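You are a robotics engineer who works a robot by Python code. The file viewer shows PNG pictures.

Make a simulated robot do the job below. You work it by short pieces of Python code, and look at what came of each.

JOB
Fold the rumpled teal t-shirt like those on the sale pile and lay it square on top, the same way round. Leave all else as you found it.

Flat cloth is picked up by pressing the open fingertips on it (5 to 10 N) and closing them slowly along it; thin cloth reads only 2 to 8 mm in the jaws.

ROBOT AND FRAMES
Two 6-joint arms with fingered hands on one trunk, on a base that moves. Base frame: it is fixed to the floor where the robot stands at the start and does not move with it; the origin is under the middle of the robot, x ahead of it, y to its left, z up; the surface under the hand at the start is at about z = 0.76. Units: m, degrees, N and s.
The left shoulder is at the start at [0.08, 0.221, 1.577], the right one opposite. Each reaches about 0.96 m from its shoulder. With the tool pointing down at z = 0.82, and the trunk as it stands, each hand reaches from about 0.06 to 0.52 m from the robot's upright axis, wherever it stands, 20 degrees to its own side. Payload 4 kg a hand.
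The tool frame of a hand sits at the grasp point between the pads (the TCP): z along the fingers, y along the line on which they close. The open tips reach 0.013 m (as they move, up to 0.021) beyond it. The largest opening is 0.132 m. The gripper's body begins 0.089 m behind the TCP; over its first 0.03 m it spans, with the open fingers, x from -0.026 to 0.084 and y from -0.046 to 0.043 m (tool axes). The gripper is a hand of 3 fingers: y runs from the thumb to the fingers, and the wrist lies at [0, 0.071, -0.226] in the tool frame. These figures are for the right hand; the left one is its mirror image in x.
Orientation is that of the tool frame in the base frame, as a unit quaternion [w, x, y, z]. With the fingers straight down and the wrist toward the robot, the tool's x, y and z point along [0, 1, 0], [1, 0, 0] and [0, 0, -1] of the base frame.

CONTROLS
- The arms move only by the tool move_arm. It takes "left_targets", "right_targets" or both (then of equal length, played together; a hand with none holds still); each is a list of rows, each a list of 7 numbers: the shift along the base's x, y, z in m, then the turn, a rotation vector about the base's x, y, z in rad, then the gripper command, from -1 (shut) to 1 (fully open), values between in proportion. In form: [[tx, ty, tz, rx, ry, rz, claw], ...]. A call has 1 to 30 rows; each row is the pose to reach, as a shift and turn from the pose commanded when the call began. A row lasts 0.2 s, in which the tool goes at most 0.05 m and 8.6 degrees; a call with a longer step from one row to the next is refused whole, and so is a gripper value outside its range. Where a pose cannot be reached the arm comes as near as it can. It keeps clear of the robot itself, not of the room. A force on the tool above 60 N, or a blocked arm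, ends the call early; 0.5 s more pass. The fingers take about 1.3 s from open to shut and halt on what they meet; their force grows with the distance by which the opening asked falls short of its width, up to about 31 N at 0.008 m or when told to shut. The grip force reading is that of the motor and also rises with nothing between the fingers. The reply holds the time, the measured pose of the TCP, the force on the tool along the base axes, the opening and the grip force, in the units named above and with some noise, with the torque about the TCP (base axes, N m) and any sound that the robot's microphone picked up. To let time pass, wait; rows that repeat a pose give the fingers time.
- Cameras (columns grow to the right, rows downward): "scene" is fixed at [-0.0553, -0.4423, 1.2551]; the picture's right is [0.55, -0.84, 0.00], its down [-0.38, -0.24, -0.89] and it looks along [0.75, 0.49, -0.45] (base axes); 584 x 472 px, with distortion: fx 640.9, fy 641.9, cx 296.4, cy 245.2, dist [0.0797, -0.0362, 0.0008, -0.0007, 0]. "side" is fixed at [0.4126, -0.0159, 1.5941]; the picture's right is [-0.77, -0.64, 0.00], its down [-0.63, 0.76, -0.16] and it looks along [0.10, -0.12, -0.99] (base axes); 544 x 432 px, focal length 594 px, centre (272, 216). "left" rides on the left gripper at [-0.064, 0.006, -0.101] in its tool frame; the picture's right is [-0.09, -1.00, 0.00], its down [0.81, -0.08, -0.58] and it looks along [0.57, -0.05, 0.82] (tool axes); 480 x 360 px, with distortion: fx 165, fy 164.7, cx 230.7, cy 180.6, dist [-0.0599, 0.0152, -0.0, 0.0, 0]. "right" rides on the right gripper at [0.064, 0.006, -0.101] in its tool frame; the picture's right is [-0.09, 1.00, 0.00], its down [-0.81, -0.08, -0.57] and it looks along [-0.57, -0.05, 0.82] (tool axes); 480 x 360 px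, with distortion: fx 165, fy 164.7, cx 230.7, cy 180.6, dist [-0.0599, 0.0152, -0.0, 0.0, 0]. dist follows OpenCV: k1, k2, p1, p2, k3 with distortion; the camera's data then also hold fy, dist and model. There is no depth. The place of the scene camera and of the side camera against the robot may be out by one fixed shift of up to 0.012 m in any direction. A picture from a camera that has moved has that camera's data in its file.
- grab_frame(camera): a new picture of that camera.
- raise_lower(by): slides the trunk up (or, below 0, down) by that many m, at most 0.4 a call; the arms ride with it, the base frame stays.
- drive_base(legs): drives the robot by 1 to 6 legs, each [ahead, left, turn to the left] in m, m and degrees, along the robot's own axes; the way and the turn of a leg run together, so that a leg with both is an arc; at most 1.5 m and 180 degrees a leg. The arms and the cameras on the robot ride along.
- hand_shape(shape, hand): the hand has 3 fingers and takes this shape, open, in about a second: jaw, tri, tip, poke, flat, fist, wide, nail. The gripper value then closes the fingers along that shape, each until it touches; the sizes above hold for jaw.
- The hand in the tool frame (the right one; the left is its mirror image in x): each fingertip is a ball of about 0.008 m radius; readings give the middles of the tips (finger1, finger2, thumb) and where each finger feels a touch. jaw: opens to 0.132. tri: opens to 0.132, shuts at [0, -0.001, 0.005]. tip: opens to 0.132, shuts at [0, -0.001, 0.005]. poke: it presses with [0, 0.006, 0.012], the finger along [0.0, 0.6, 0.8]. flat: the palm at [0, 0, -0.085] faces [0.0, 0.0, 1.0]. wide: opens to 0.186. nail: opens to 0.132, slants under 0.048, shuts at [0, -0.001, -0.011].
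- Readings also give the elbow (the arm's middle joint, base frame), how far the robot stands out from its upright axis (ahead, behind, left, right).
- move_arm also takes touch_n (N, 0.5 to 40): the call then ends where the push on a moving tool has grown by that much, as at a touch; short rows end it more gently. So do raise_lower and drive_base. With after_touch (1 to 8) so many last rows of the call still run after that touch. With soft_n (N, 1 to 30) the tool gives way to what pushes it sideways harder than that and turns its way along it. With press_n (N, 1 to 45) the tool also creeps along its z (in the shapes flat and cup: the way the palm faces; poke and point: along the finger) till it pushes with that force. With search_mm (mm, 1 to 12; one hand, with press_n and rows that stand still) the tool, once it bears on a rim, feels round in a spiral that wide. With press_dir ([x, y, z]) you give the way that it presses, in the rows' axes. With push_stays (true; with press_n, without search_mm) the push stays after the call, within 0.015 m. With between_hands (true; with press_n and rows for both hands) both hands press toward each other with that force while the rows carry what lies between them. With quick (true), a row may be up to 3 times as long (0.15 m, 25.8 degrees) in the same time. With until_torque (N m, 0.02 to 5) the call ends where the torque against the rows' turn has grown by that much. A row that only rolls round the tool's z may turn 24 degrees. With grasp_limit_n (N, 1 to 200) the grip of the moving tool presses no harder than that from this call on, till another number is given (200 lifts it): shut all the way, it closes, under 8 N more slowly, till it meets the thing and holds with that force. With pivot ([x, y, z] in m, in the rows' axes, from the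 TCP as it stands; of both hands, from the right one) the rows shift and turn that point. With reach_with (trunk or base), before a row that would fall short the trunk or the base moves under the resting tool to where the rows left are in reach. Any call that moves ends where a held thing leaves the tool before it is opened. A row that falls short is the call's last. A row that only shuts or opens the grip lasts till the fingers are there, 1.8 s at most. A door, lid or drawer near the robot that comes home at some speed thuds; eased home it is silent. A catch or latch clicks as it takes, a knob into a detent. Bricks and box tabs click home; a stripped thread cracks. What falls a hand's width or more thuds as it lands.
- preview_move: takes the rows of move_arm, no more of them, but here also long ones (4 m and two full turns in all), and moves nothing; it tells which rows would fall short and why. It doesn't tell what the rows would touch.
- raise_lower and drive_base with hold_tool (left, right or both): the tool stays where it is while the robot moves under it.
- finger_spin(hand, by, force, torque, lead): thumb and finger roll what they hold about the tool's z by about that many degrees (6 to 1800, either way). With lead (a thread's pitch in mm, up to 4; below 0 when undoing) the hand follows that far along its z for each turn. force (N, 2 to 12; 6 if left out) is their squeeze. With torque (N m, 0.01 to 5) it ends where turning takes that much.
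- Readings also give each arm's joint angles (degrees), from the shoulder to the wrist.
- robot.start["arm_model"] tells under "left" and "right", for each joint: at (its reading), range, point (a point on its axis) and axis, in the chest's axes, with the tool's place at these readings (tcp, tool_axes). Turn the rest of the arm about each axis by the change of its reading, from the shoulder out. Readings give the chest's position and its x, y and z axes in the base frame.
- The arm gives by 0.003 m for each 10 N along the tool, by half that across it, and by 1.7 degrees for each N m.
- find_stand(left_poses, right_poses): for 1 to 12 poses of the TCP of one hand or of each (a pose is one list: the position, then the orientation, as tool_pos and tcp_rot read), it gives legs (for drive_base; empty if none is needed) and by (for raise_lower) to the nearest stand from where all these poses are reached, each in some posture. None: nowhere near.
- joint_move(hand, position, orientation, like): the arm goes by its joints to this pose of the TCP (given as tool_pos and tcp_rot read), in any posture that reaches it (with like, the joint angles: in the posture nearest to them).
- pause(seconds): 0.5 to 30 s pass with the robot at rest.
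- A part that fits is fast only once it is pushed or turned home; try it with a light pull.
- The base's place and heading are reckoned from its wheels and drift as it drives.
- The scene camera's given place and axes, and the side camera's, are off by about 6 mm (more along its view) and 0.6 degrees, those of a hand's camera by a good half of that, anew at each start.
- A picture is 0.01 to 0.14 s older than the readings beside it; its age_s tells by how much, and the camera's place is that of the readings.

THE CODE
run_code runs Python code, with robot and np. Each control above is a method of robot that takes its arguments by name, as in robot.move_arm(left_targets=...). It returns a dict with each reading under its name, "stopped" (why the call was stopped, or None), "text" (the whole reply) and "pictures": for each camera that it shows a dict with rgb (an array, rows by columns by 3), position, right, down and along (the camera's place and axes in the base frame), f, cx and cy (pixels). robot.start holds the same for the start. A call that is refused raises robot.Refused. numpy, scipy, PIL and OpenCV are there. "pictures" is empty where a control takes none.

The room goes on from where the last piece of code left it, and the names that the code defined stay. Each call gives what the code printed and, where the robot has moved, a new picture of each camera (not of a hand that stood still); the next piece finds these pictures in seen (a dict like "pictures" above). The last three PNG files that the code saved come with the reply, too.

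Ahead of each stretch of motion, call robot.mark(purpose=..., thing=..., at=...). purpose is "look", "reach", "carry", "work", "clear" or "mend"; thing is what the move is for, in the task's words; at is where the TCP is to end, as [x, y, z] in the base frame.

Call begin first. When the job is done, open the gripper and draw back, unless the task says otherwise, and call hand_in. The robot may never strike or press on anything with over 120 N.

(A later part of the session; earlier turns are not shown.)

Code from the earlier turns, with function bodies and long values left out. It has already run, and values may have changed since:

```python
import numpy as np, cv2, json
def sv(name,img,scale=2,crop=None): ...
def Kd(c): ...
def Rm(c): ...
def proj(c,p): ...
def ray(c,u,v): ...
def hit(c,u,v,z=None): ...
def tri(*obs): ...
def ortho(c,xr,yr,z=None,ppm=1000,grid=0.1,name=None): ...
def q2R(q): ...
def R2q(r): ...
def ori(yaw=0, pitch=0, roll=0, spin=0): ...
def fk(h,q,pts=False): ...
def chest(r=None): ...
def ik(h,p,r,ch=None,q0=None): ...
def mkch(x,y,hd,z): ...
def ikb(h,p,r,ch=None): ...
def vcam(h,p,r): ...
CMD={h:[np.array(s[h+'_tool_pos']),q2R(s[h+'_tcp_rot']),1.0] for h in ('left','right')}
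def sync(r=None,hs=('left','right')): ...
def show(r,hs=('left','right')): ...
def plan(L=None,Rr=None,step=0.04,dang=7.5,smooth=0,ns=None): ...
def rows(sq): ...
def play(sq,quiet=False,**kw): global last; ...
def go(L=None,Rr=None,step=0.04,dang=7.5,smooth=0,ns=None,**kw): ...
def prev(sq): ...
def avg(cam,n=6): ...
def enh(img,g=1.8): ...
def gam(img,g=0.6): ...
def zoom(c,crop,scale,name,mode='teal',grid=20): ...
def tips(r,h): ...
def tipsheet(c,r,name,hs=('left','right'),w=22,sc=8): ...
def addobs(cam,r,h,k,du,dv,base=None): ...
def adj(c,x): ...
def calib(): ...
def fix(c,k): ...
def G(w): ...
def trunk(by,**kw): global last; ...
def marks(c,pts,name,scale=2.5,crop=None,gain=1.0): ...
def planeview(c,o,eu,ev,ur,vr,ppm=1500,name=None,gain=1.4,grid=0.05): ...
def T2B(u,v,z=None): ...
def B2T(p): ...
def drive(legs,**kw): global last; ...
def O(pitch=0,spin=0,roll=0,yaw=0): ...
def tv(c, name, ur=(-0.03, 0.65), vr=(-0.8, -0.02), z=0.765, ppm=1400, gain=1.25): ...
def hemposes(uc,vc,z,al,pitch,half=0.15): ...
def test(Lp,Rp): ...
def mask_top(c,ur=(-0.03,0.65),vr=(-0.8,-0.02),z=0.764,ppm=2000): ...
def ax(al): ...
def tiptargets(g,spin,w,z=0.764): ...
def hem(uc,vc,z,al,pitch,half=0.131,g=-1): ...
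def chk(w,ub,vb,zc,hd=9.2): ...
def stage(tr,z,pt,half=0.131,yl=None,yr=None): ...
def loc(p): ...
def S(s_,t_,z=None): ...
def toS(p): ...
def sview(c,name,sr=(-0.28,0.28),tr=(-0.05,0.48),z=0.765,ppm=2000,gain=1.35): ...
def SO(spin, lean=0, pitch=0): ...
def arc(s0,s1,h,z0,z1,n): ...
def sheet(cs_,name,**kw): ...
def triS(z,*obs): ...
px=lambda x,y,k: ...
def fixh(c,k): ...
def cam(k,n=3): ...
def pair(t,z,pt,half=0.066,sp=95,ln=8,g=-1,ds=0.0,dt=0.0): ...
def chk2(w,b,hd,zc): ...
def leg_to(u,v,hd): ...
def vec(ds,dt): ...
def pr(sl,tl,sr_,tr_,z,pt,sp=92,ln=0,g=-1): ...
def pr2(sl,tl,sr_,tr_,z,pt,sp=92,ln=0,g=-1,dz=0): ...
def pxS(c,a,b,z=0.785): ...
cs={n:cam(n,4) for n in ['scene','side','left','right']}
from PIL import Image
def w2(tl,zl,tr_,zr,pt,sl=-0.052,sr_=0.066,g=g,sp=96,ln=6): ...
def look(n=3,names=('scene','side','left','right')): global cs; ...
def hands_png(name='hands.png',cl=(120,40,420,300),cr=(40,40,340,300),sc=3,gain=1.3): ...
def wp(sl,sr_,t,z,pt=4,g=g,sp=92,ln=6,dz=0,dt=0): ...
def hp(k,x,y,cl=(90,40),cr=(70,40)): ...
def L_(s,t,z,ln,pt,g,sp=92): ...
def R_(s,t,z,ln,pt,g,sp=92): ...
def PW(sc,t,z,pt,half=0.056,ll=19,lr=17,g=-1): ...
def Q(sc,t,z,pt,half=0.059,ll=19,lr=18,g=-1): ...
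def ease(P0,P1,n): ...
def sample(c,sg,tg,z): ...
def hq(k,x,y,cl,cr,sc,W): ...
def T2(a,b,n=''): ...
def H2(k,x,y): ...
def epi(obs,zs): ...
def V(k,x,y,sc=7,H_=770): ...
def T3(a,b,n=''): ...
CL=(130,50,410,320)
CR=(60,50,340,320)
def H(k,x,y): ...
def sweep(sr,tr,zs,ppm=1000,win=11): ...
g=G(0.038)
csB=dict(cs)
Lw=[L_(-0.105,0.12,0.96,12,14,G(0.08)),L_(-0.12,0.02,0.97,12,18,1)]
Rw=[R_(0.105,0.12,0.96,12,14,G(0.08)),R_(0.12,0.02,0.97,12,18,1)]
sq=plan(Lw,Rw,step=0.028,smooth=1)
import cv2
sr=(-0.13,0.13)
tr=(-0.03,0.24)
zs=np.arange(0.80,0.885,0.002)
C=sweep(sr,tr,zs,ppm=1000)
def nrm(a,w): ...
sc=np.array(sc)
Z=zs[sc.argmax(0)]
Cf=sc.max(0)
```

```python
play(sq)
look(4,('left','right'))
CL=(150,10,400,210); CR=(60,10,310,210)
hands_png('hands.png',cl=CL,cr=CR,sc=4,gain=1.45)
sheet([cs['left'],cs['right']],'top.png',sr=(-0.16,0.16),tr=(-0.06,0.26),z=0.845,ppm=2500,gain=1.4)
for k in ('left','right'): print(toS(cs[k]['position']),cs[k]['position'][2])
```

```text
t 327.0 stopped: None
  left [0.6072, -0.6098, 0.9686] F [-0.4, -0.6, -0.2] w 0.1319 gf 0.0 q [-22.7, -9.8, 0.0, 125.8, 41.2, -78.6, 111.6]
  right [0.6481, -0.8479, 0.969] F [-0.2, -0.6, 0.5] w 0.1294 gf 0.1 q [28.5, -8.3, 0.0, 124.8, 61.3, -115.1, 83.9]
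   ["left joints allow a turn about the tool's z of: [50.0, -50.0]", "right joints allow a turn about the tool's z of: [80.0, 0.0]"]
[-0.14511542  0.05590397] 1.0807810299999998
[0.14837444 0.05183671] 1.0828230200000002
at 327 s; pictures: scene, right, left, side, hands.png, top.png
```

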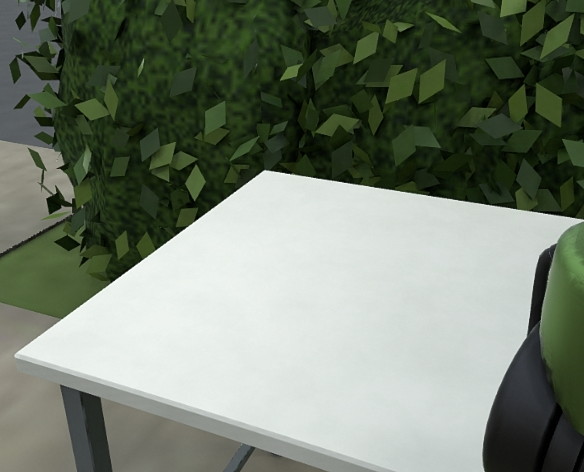

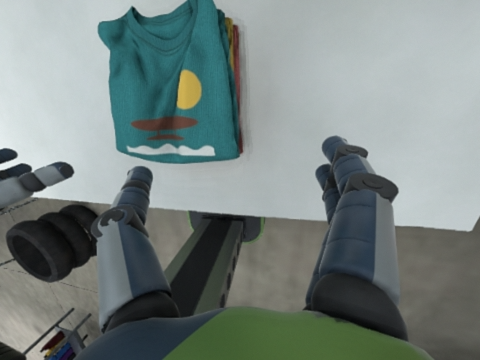

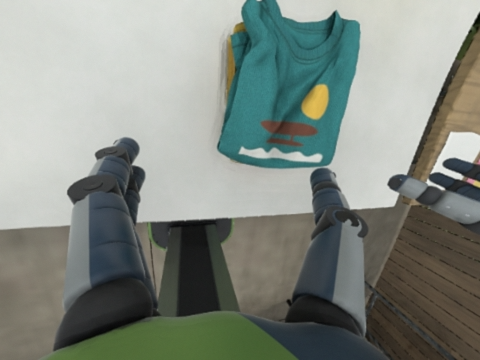

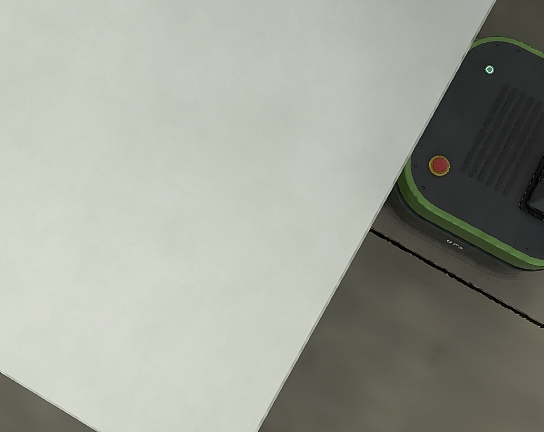

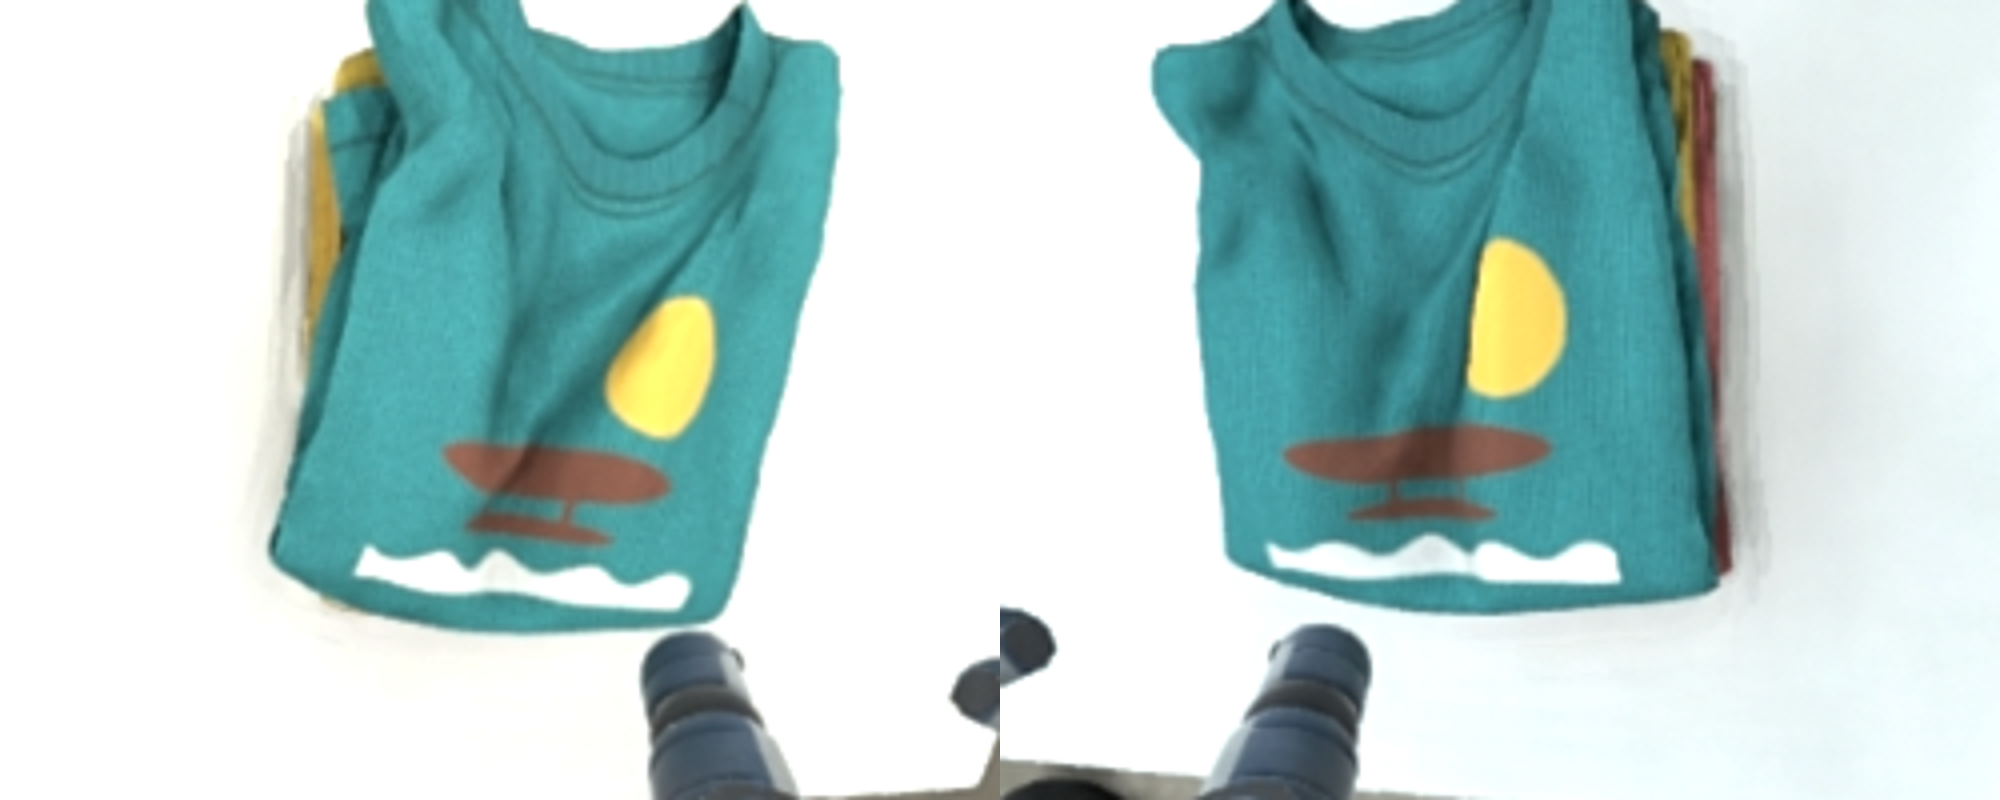

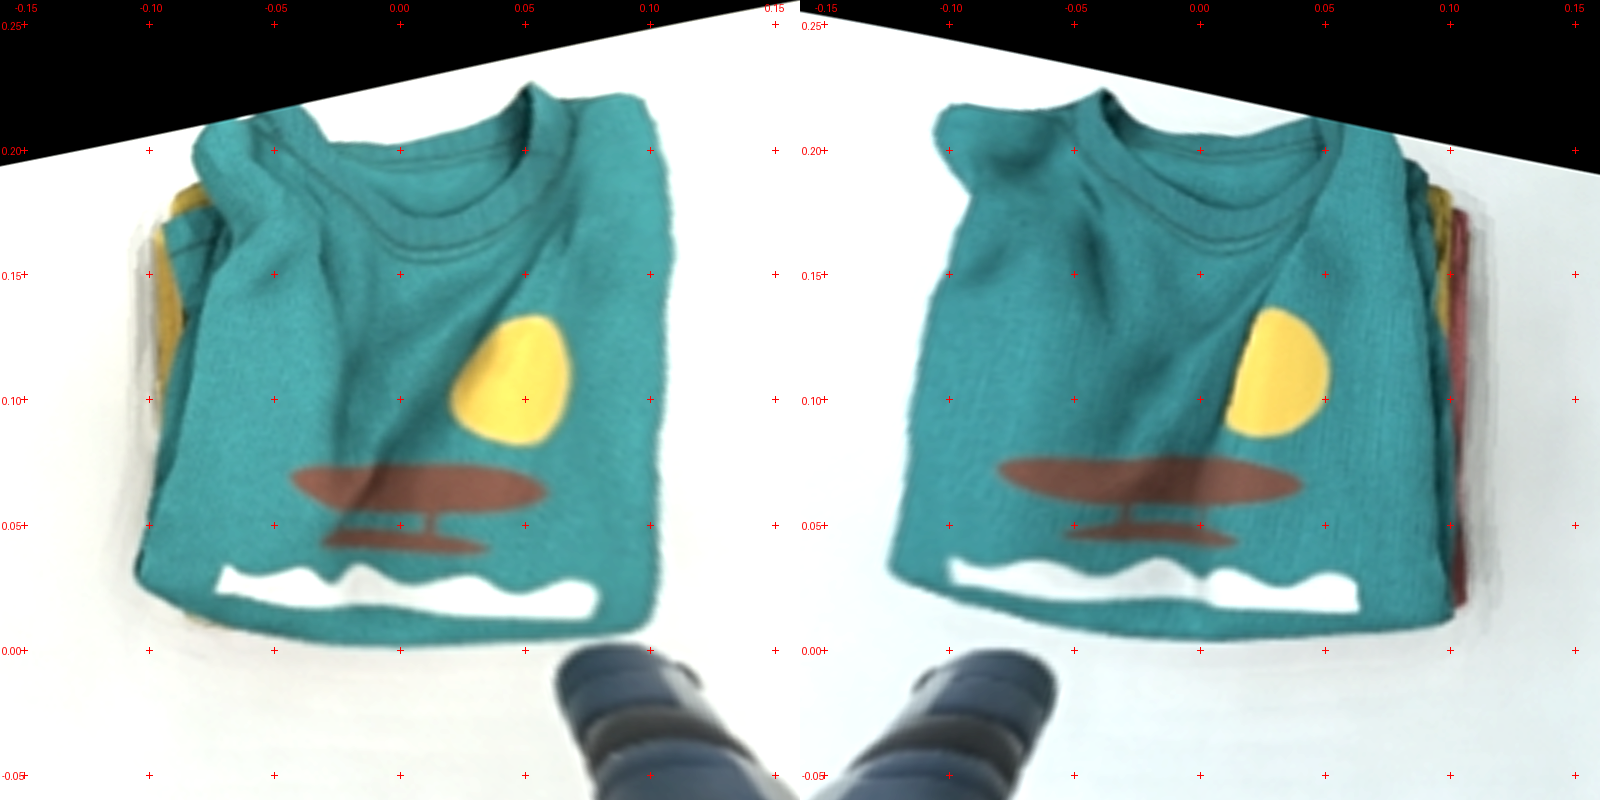

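```python
csC=dict(cs)
def H(k,x,y): return hq(k,x,y,CL,CR,4,1000)
for n,a,b in (('brown L',(443,452),(1283,458)),('brown R',(673,487),(1552,449)),('white TL',(367,545),(1267,543)),('white BL',(355,574),(1273,563)),('white BR',(685,611),(1621,584)),('white peak',(497,548),(1431,533)),('small L',(466,526),(1348,517)),('small R',(614,541),(1498,514)),('stem',(567,513),(1452,490)),('stem2',(567,513),(1396,490)),('sun top',(690,295),(1498,238)),('sun bot',(660,438),(1498,398)),('collar front',(640,160),(1435,120)),('near L corner',(270,550),(1228,560)),('near R corner',(722,615),(1715,587))):
    T2(a,b,n)
def ortho(c,z,sr,tr,ppm=1000):
    ss=np.arange(sr[0],sr[1],1/ppm); tt=np.arange(tr[1],tr[0],-1/ppm)
    o=S(0,0,z); e1=S(1,0,z)-o; e2=S(0,1,z)-o
    P=o+ss[None,:,None]*e1+tt[:,None,None]*e2
    uv=proj(c,P.reshape(-1,3)).astype(np.float32)
    return cv2.remap(c['rgb'].astype(np.float32),uv[:,0].reshape(len(tt),-1),uv[:,1].reshape(len(tt),-1),cv2.INTER_LINEAR)
views=[csB['left'],csB['right'],csC['left'],csC['right']]
zs=np.arange(0.815,0.895,0.002); SC=[]
for z in zs:
    I=[ortho(c,z,sr,tr) for c in views]
    M=[((a[...,1]>a[...,2]*0.88)&(a.sum(2)>20)).astype(np.float32) for a in I]
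    M=[cv2.erode(m,np.ones((7,7))) for m in M]
    N=[]
    for a,m in zip(I,M):
        l=cv2.GaussianBlur(np.log(a.mean(2)+5),(0,0),1.5); mean=cv2.GaussianBlur(l*m,(0,0),9)/(cv2.GaussianBlur(m,(0,0),9)+1e-6); N.append((l-mean)*m)
    num=0;den=0
    gb=lambda x: cv2.GaussianBlur(x,(0,0),8)
    for i in range(4):
        for j in range(i):
            w=M[i]*M[j]; ww=gb(w); num=num+ww*gb(N[i]*N[j]*w)/np.sqrt(gb(N[i]**2*w)*gb(N[j]**2*w)+1e-10); den=den+ww
    SC.append(num/(den+1e-3))
SC=np.array(SC); Z=zs[SC.argmax(0)]; Cf=SC.max(0)
print('    ',' '.join('%3d'%round(s*1000) for s in np.arange(-0.09,0.091,0.015)))
for t in np.arange(0.21,-0.001,-0.02):
    i=int(round((tr[1]-t)*1000))
    print('%.2f'%t,' '.join(('%3d'%round((Z[i,int((s-sr[0])*1000)]-0.8)*1000) if Cf[i,int((s-sr[0])*1000)]>0.5 else '  .') for s in np.arange(-0.09,0.091,0.015)))
```

```text
brown L [-0.0552  0.0685] 0.872 [0.001, 0.001]
brown R [0.0476 0.0639] 0.8591 [0.0007, 0.0007]
white TL [-0.0769  0.0375] 0.8671 [0.0012, 0.0012]
white BL [-0.0795  0.0282] 0.8641 [0.0021, 0.0021]
white BR [0.0678 0.0153] 0.8568 [0.0011, 0.0011]
white peak [-0.0163  0.0363] 0.844 [0.0011, 0.0011]
small L [-0.0395  0.0451] 0.8624 [0.0012, 0.0012]
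small R [0.0242 0.0426] 0.8603 [0.0012, 0.0012]
stem [0.0043 0.0519] 0.8564 [0.0014, 0.0014]
stem2 [-0.0073  0.0528] 0.8737 [0.0019, 0.0019]
sun top [0.0377 0.13  ] 0.8617 [0.0011, 0.0011]
sun bot [0.0326 0.0809] 0.8652 [0.0013, 0.0013]
collar front [0.0153 0.1712] 0.8526 [0.001, 0.001]
near L corner [-0.1082  0.0323] 0.8591 [0.0003, 0.0003]
near R corner [0.1001 0.0116] 0.845 [0.001, 0.001]
     -90 -75 -60 -45 -30 -15   0  15  30  45  60  75  90
0.21   .   .   .   .   .   .  91  91  25  47  41   .   .
0.19   .  75   .   .   .   .   .   .   .  45   .  77  59
0.17   .   .   .   .   .   .  45  45   .   .  63  57  57
0.15  51  53   .   .  57   .  47  49   .   .   .  77   .
0.13  59  51   .   .   .   .   .   .   .  63   .  75  53
0.11  59   .   .  53  51   .   .  53  57  59  59   .  51
0.09  59   .   .  57  53  51  51  51  59  59  59   .  49
0.07  59   .   .   .   .  51  49   .  63  61  59   .   .
0.05   .   .  67   .  49  47  47   .  59  57  57   .   .
0.03   .   .   .   .  73  47  47  55  57  57  57   .   .
0.01   .   .   .   .   .  45  47  71  71  31   .   .   .
at 327 s; pictures: none, as the robot has not moved
```

```python
def crop(c,b,sc,g=1.7):
    a=np.clip(c['rgb'][b[1]:b[3],b[0]:b[2]]*g,0,255).astype(np.uint8)
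    return np.array(Image.fromarray(a).resize((a.shape[1]*sc,a.shape[0]*sc),Image.LANCZOS))
A=[crop(csC['left'],(205,0,295,175),6),crop(csB['left'],(185,90,275,265),6),crop(csC['right'],(170,0,260,175),6,1.6)]
Image.fromarray(np.hstack(A)).save('a.png')
pile=[S(s,t,0.82) for s,t in ((-0.083,0),(-0.085,0.05),(-0.088,0.1),(-0.092,0.2),(0.088,0),(0.09,0.1),(0.09,0.2),(0,0))]
marks(csC['left'],pile,'b.png',scale=5,crop=(190,0,380,190),gain=1.4)
```

```text
at 327 s; pictures: a.png, b.png
```

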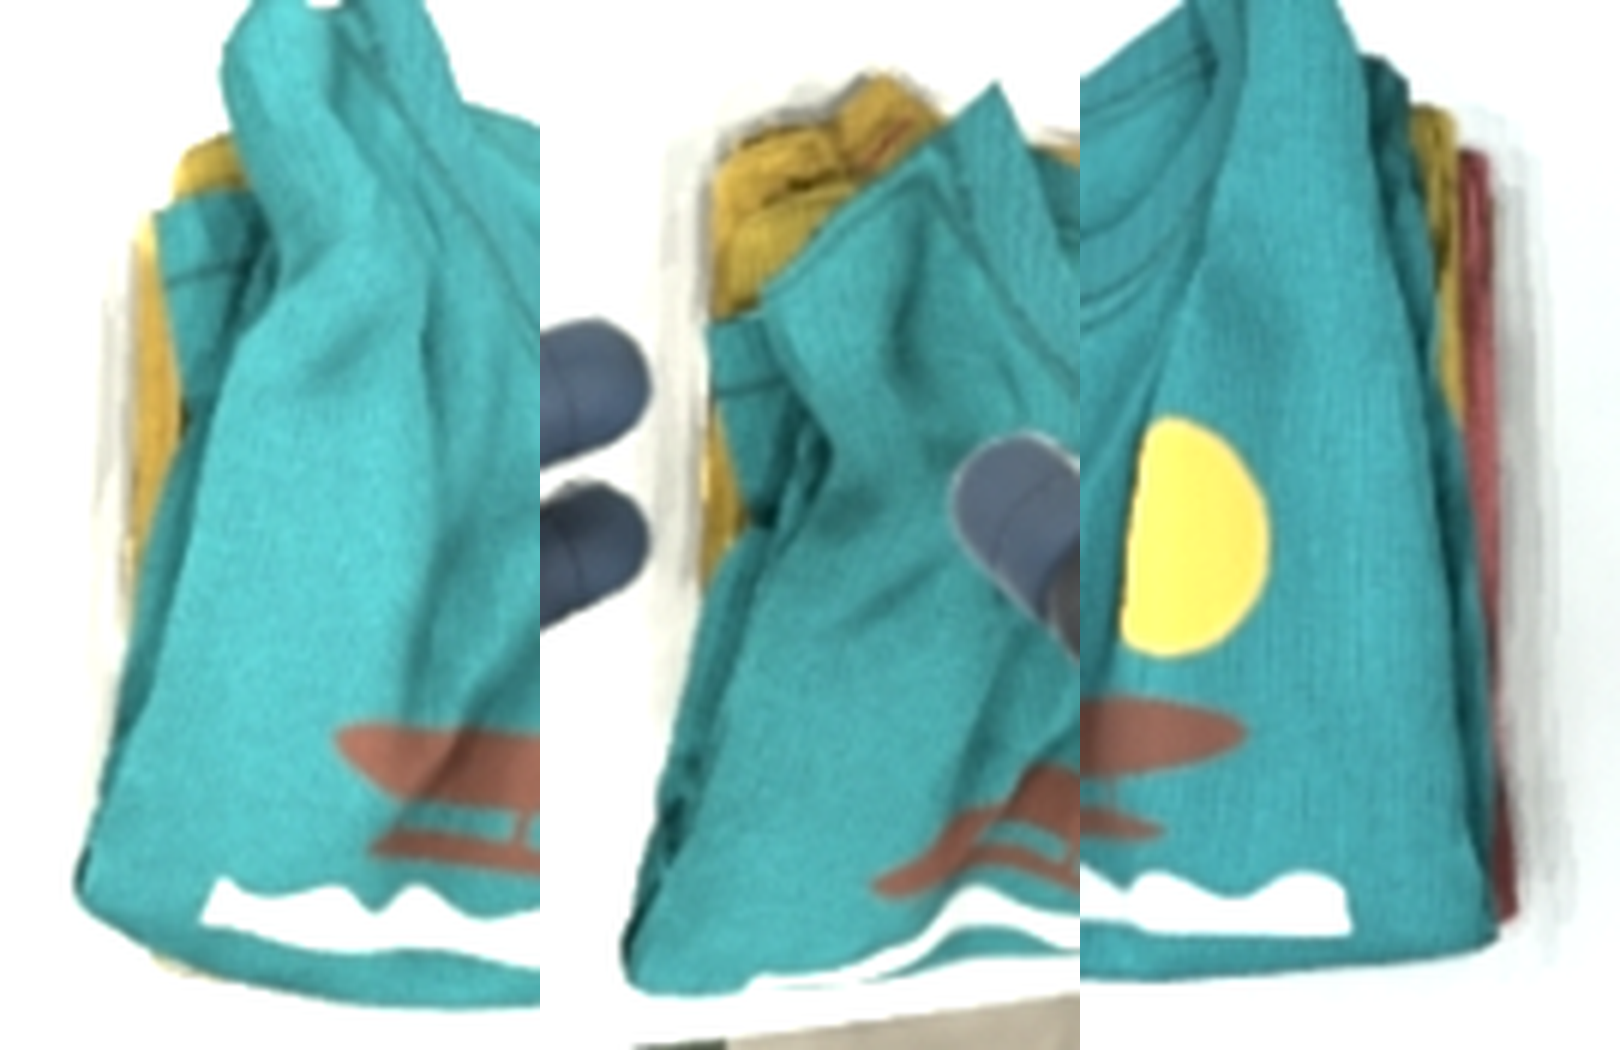

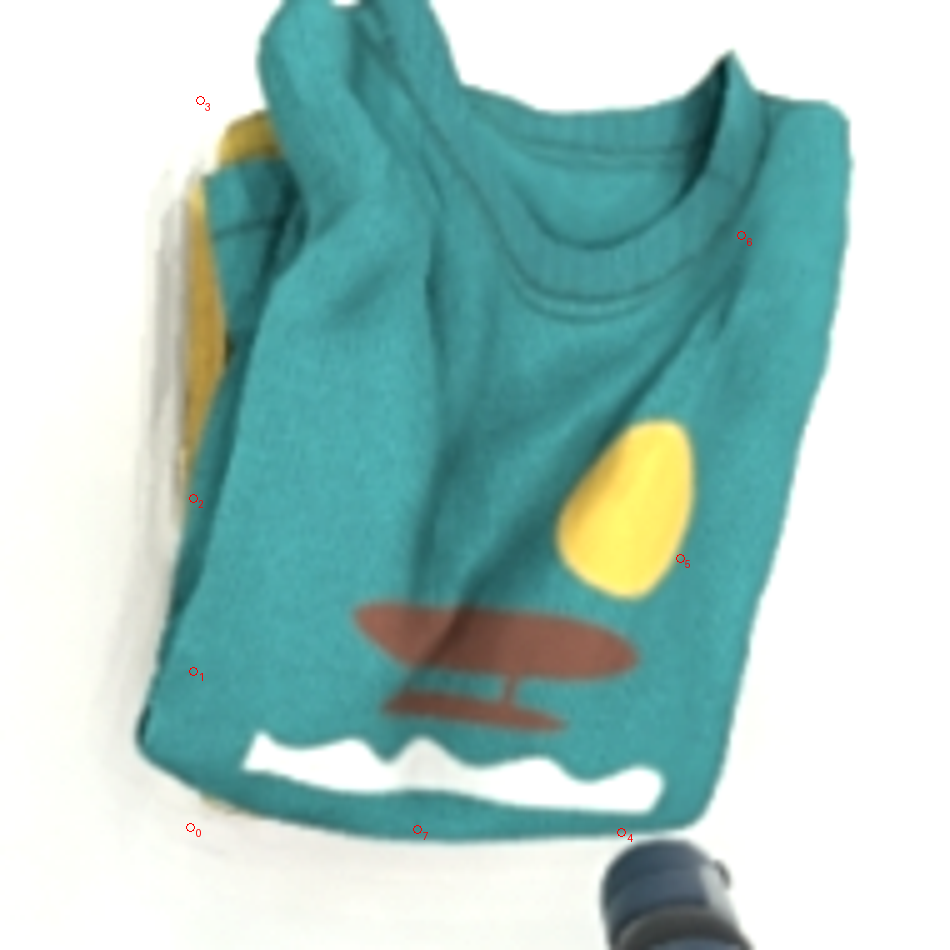

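```python
robot.mark(purpose="work",thing="pat the puffed left side of the teal t-shirt flat",at=list(map(float,S(-0.062,0.055,0.862))))
g=G(0.02)
sq=plan(L=[L_(-0.075,0.048,0.925,6,8,G(0.04)),L_(-0.064,0.055,0.892,3,3,g)],step=0.018,smooth=1)
prev(sq)
play(sq,quiet=True)
sq=plan(L=[L_(-0.062,0.055,0.861,3,3,g)],step=0.006)
play(sq,touch_n=3)
look(3,('left','right'))
CL=(130,50,410,260); CR=(60,0,340,210)
hands_png('hands.png',cl=CL,cr=CR,sc=3,gain=1.5)
```

```text
6 rows; every row is in reach
left fingertips at the last pose, as now bent (base frame): [[0.645, -0.585, 0.881], [0.622, -0.59, 0.879], [0.666, -0.732, 0.89]]
t 330.7 stopped: None
  left [0.6502, -0.6617, 0.8603] F [-0.6, 0.3, 0.9] w 0.0206 gf 0.1 q [-29.8, 5.2, 0.0, 95.8, 35.7, -75.8, 119.3]
   ["left joints allow a turn about the tool's z of: [60.0, -40.0]"]
at 331 s; pictures: scene, left, side, hands.png
```

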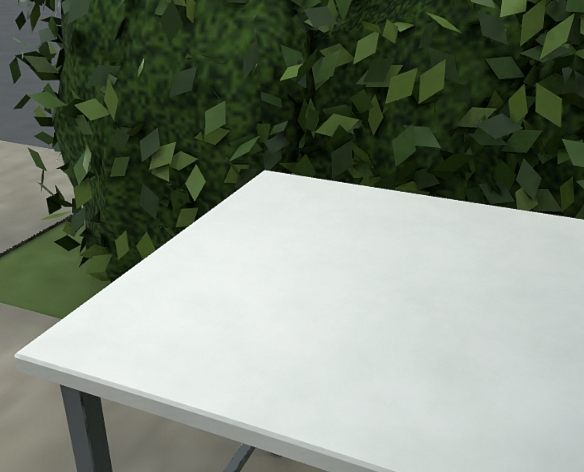

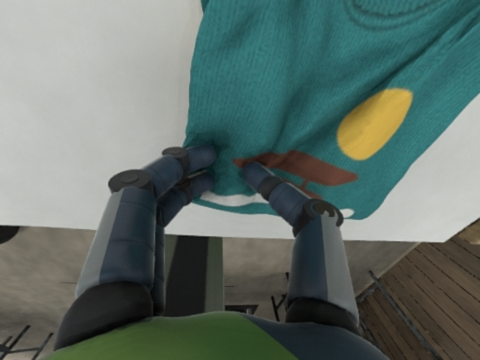

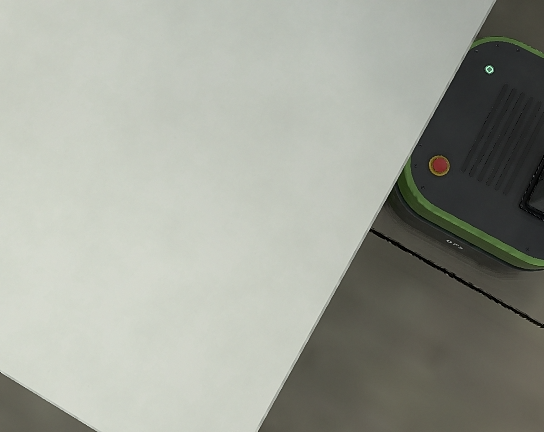

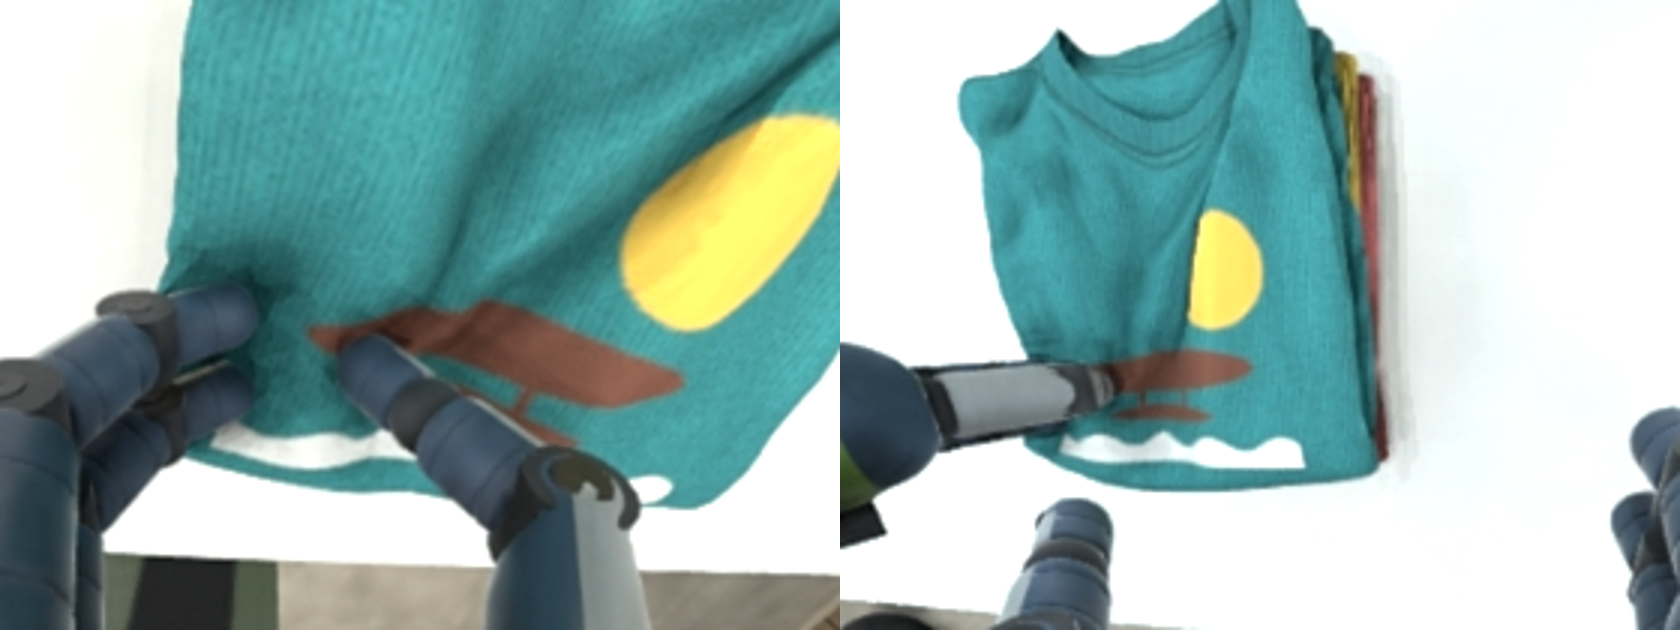

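```python
sq=plan(L=[L_(-0.059,0.054,0.853,3,3,g),L_(-0.054,0.053,0.852,3,3,g)],step=0.004)
r=play(sq,touch_n=4)
robot.mark(purpose="clear",thing="draw back from the folded teal t-shirt",at=list(map(float,S(-0.11,0.04,0.97))))
p=toS(CMD['left'][0])
sq=plan(L=[L_(p[0],p[1],0.895,3,5,g),L_(-0.08,0.048,0.945,8,14,G(0.06)),L_(-0.11,0.04,0.97,12,20,1)],step=0.018,smooth=1)
prev(sq)
play(sq)
look(4,('left','right'))
CL=(150,0,400,200); CR=(60,0,310,200)
hands_png('hands.png',cl=CL,cr=CR,sc=4,gain=1.45)
sheet([cs['left'],cs['right']],'top.png',sr=(-0.16,0.16),tr=(-0.06,0.26),z=0.845,ppm=2500,gain=1.4)
```

```text
[left off by 0.0028]
t 332.7 stopped: stopped in row 5 (left hand): the force on the tool changed by as much as was asked; the commanded pose now lies on the row's line, as far along as the tool got
  left [0.65, -0.6683, 0.8504] F [0.0, 1.5, 3.3] w 0.0179 gf 0.0 q [-30.7, 5.4, 0.0, 94.3, 35.5, -74.2, 119.2]
   ["left joints allow a turn about the tool's z of: [70.0, -40.0]", "stopped in row 5 (left hand): the force on the tool changed by as much as was asked; the commanded pose now lies on the row's line, as far along as the tool got"]
10 rows; every row is in reach
left fingertips at the last pose, as now bent (base frame): [[0.635, -0.598, 0.964], [0.613, -0.603, 0.957], [0.629, -0.636, 0.969]]
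t 335.5 stopped: None
  left [0.6238, -0.617, 0.9688] F [0.2, 0.2, -0.1] w 0.1321 gf 0.0 q [-23.7, -7.8, 0.0, 124.0, 40.1, -77.2, 111.2]
   ["left joints allow a turn about the tool's z of: [50.0, -50.0]"]
at 335 s; pictures: scene, left, side, hands.png, top.png
```

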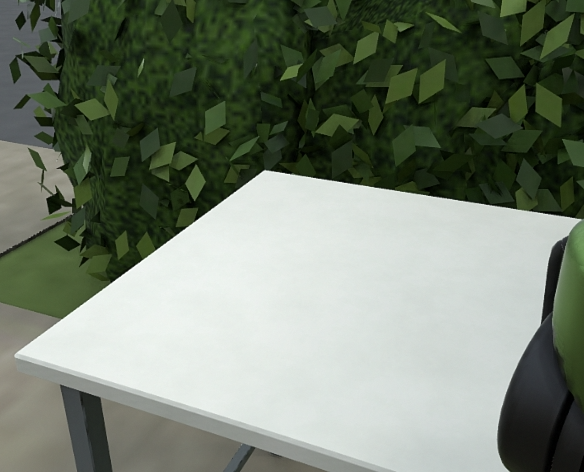

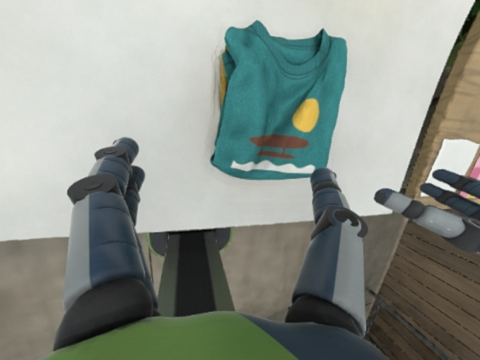

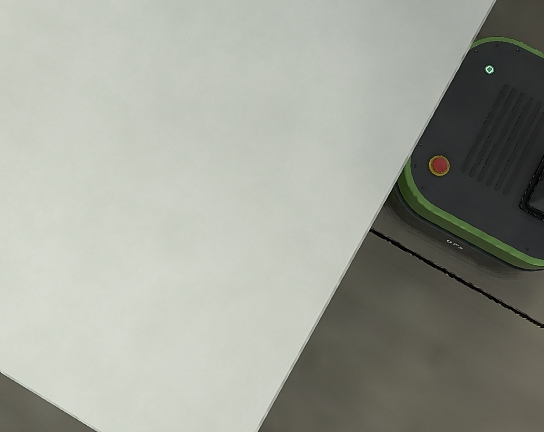

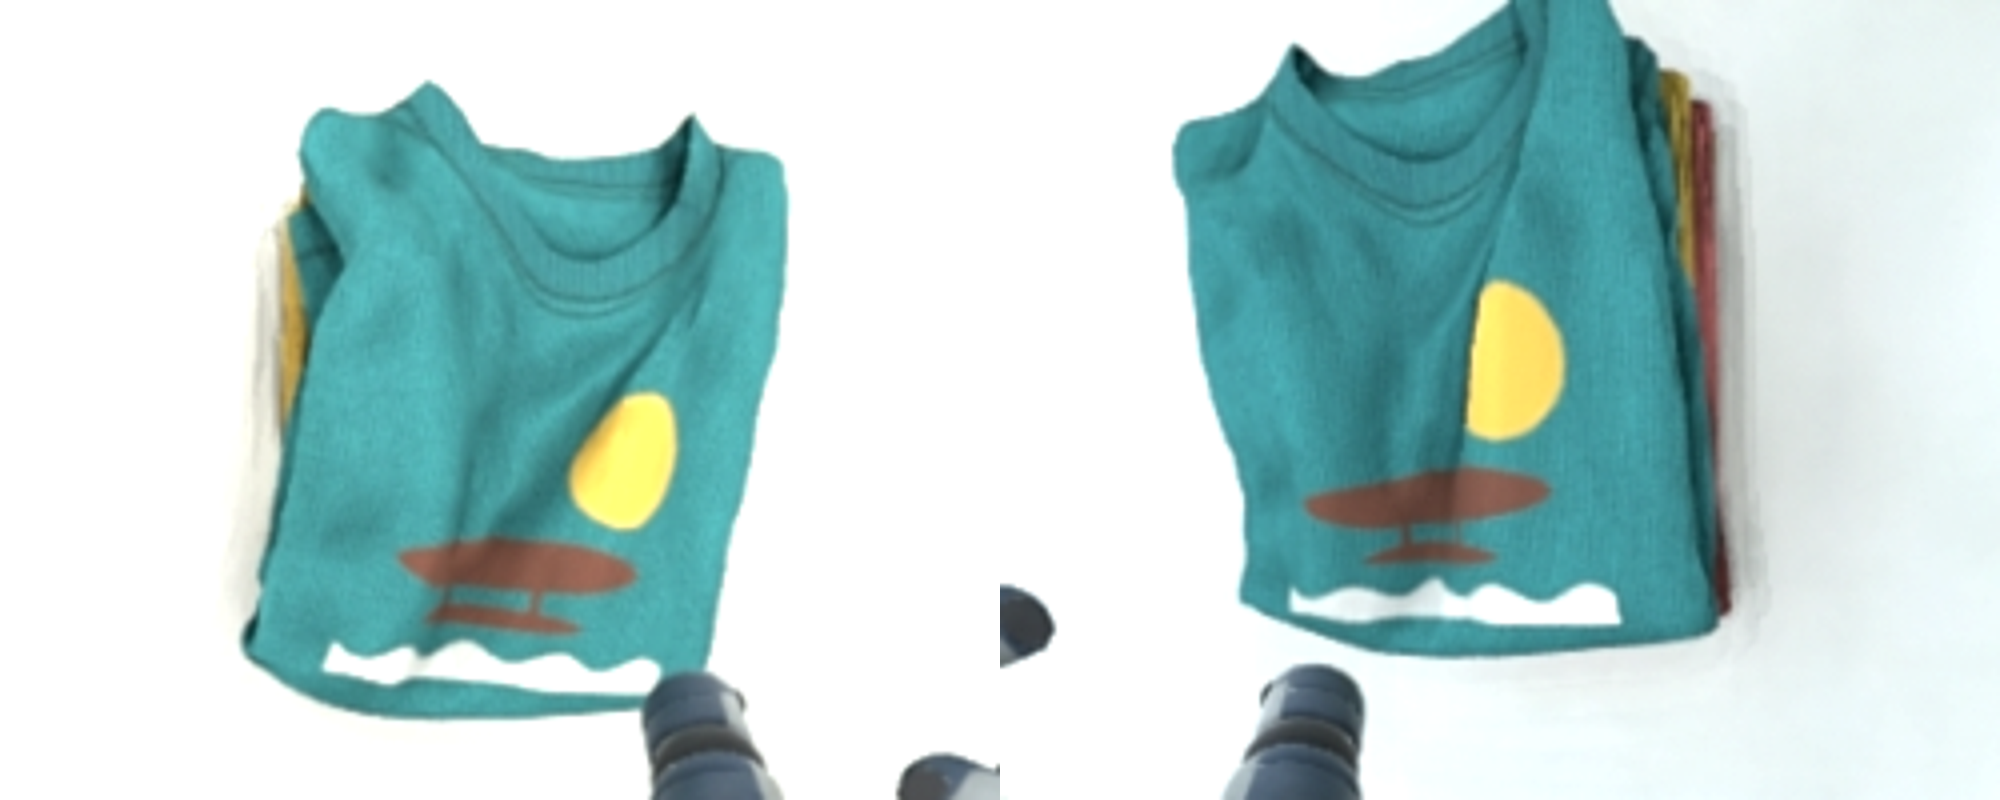

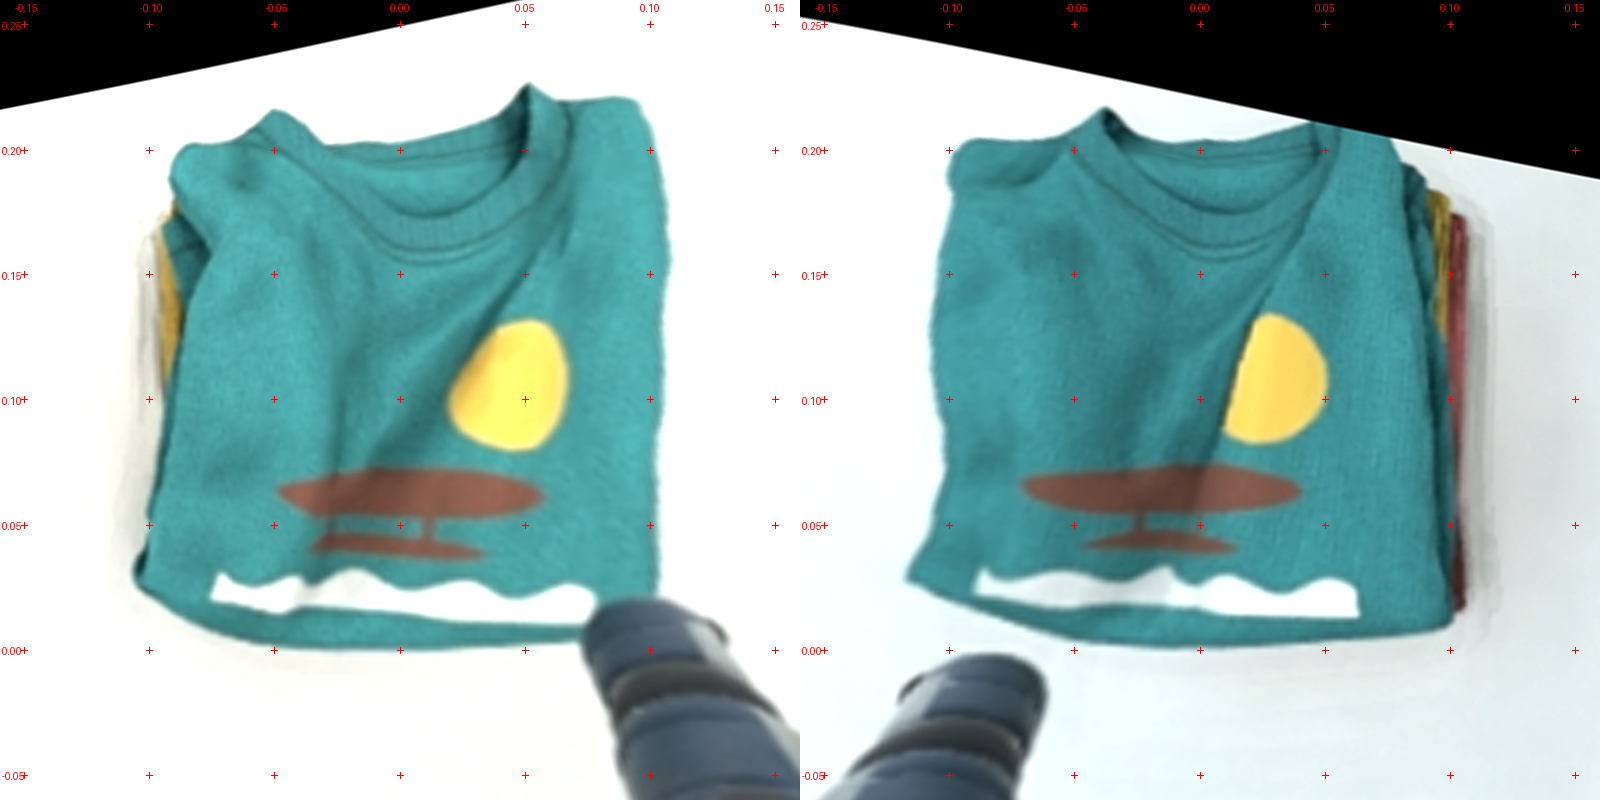

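```python
for n,a,b in (('brown L',(398,556),(1304,506)),('brown R',(638,574),(1551,489)),('white TL',(330,642),(1292,589)),('white BL',(323,668),(1291,610)),('sun top',(645,392),(1497,280)),('sun bot',(622,529),(1497,440)),('neck L',(430,82),(1294,44)),('sh L',(318,110),(1183,123)),('near L corner',(243,645),(1241,600)),('collar front',(598,260),(1418,162))):
    T2(a,b,n)
p,e=tri(H('left',693,114),(csB['right'],60+(1275-840)/3,50+148/3)); print('neck R',toS(p),p[2],e)
p,e=tri(H('left',775,155),(csB['right'],60+(1338-840)/3,50+198/3)); print('sh R',toS(p),p[2],e)
```

```text
brown L [-0.0553  0.0645] 0.8624 [0.0003, 0.0003]
brown R [0.047  0.0629] 0.8587 [0.0003, 0.0003]
white TL [-0.0763  0.033 ] 0.8557 [0.0002, 0.0002]
white BL [-0.0786  0.0239] 0.8565 [0.0006, 0.0006]
sun top [0.0366 0.1287] 0.8604 [0.0007, 0.0007]
sun bot [0.0319 0.0795] 0.8648 [0.0006, 0.0006]
neck L [-0.046  0.224] 0.8339 [0.0008, 0.0008]
sh L [-0.0874  0.2009] 0.8486 [0.0012, 0.0012]
near L corner [-0.1074  0.0302] 0.8534 [0.0007, 0.0007]
collar front [0.0116 0.1685] 0.8576 [0.0001, 0.0001]
neck R [0.05130765 0.22765075] 0.8449 [0.0007, 0.0007]
sh R [0.07585699 0.21161392] 0.8606 [0.0002, 0.0002]
at 335 s; pictures: none, as the robot has not moved
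```

```python
robot.mark(purpose="clear",thing="draw back from the folded teal t-shirt",at=list(map(float,S(0.17,-0.01,1.04))))
sq=plan([L_(-0.17,-0.01,1.04,8,18,1)],[R_(0.17,0.0,1.04,8,16,1)],step=0.025)
prev(sq)
```

```text
5 rows; right hand would fall short: row 1, 2, 3, 4, 5 (row 1: joint 5 at its end (1 is at the shoulder); short by 0.016 m and 1.0 degrees; the last pose is in reach with the trunk moved by 0.15 m; with reach_with the robot looks for a place from which the rows are in reach)
left fingertips at the last pose, as now bent (base frame): [[0.564, -0.493, 1.028], [0.541, -0.498, 1.021], [0.579, -0.641, 1.046]]
right fingertips at the last pose, as now bent (base frame): [[0.664, -0.97, 1.027], [0.641, -0.973, 1.021], [0.624, -0.827, 1.046]]
at 335 s; pictures: scene, side
```

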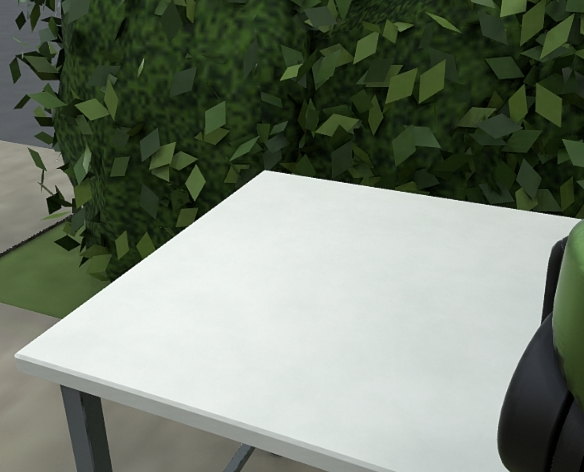

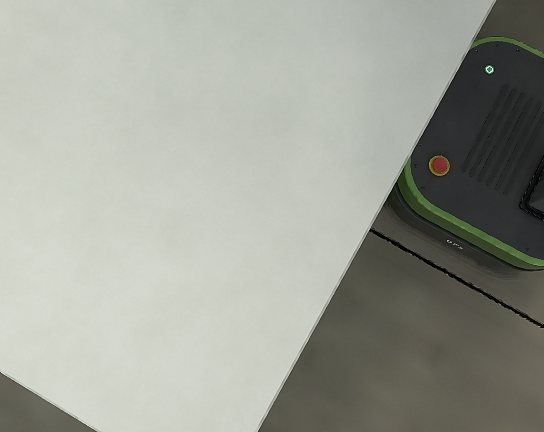

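```python
robot.mark(purpose="clear",thing="draw back from the folded teal t-shirt",at=list(map(float,S(0.12,0.02,1.08))))
r=robot.raise_lower(by=0.11); last=r; sync(r,('left','right'))
print(r['stopped'],r['left_tool_pos'],r['right_tool_pos'],r['left_grip_width'],r['right_grip_width'])
look(4,('left','right'))
hands_png('hands.png',cl=(150,0,400,200),cr=(60,0,310,200),sc=4,gain=1.4)
sheet([cs['left'],cs['right']],'top.png',sr=(-0.16,0.16),tr=(-0.06,0.28),z=0.845,ppm=2500,gain=1.3)
```

```text
None [0.6231, -0.6178, 1.08] [0.6472, -0.8472, 1.0786] 0.1321 0.1317
at 337 s; pictures: scene, right, left, side, hands.png, top.png
```

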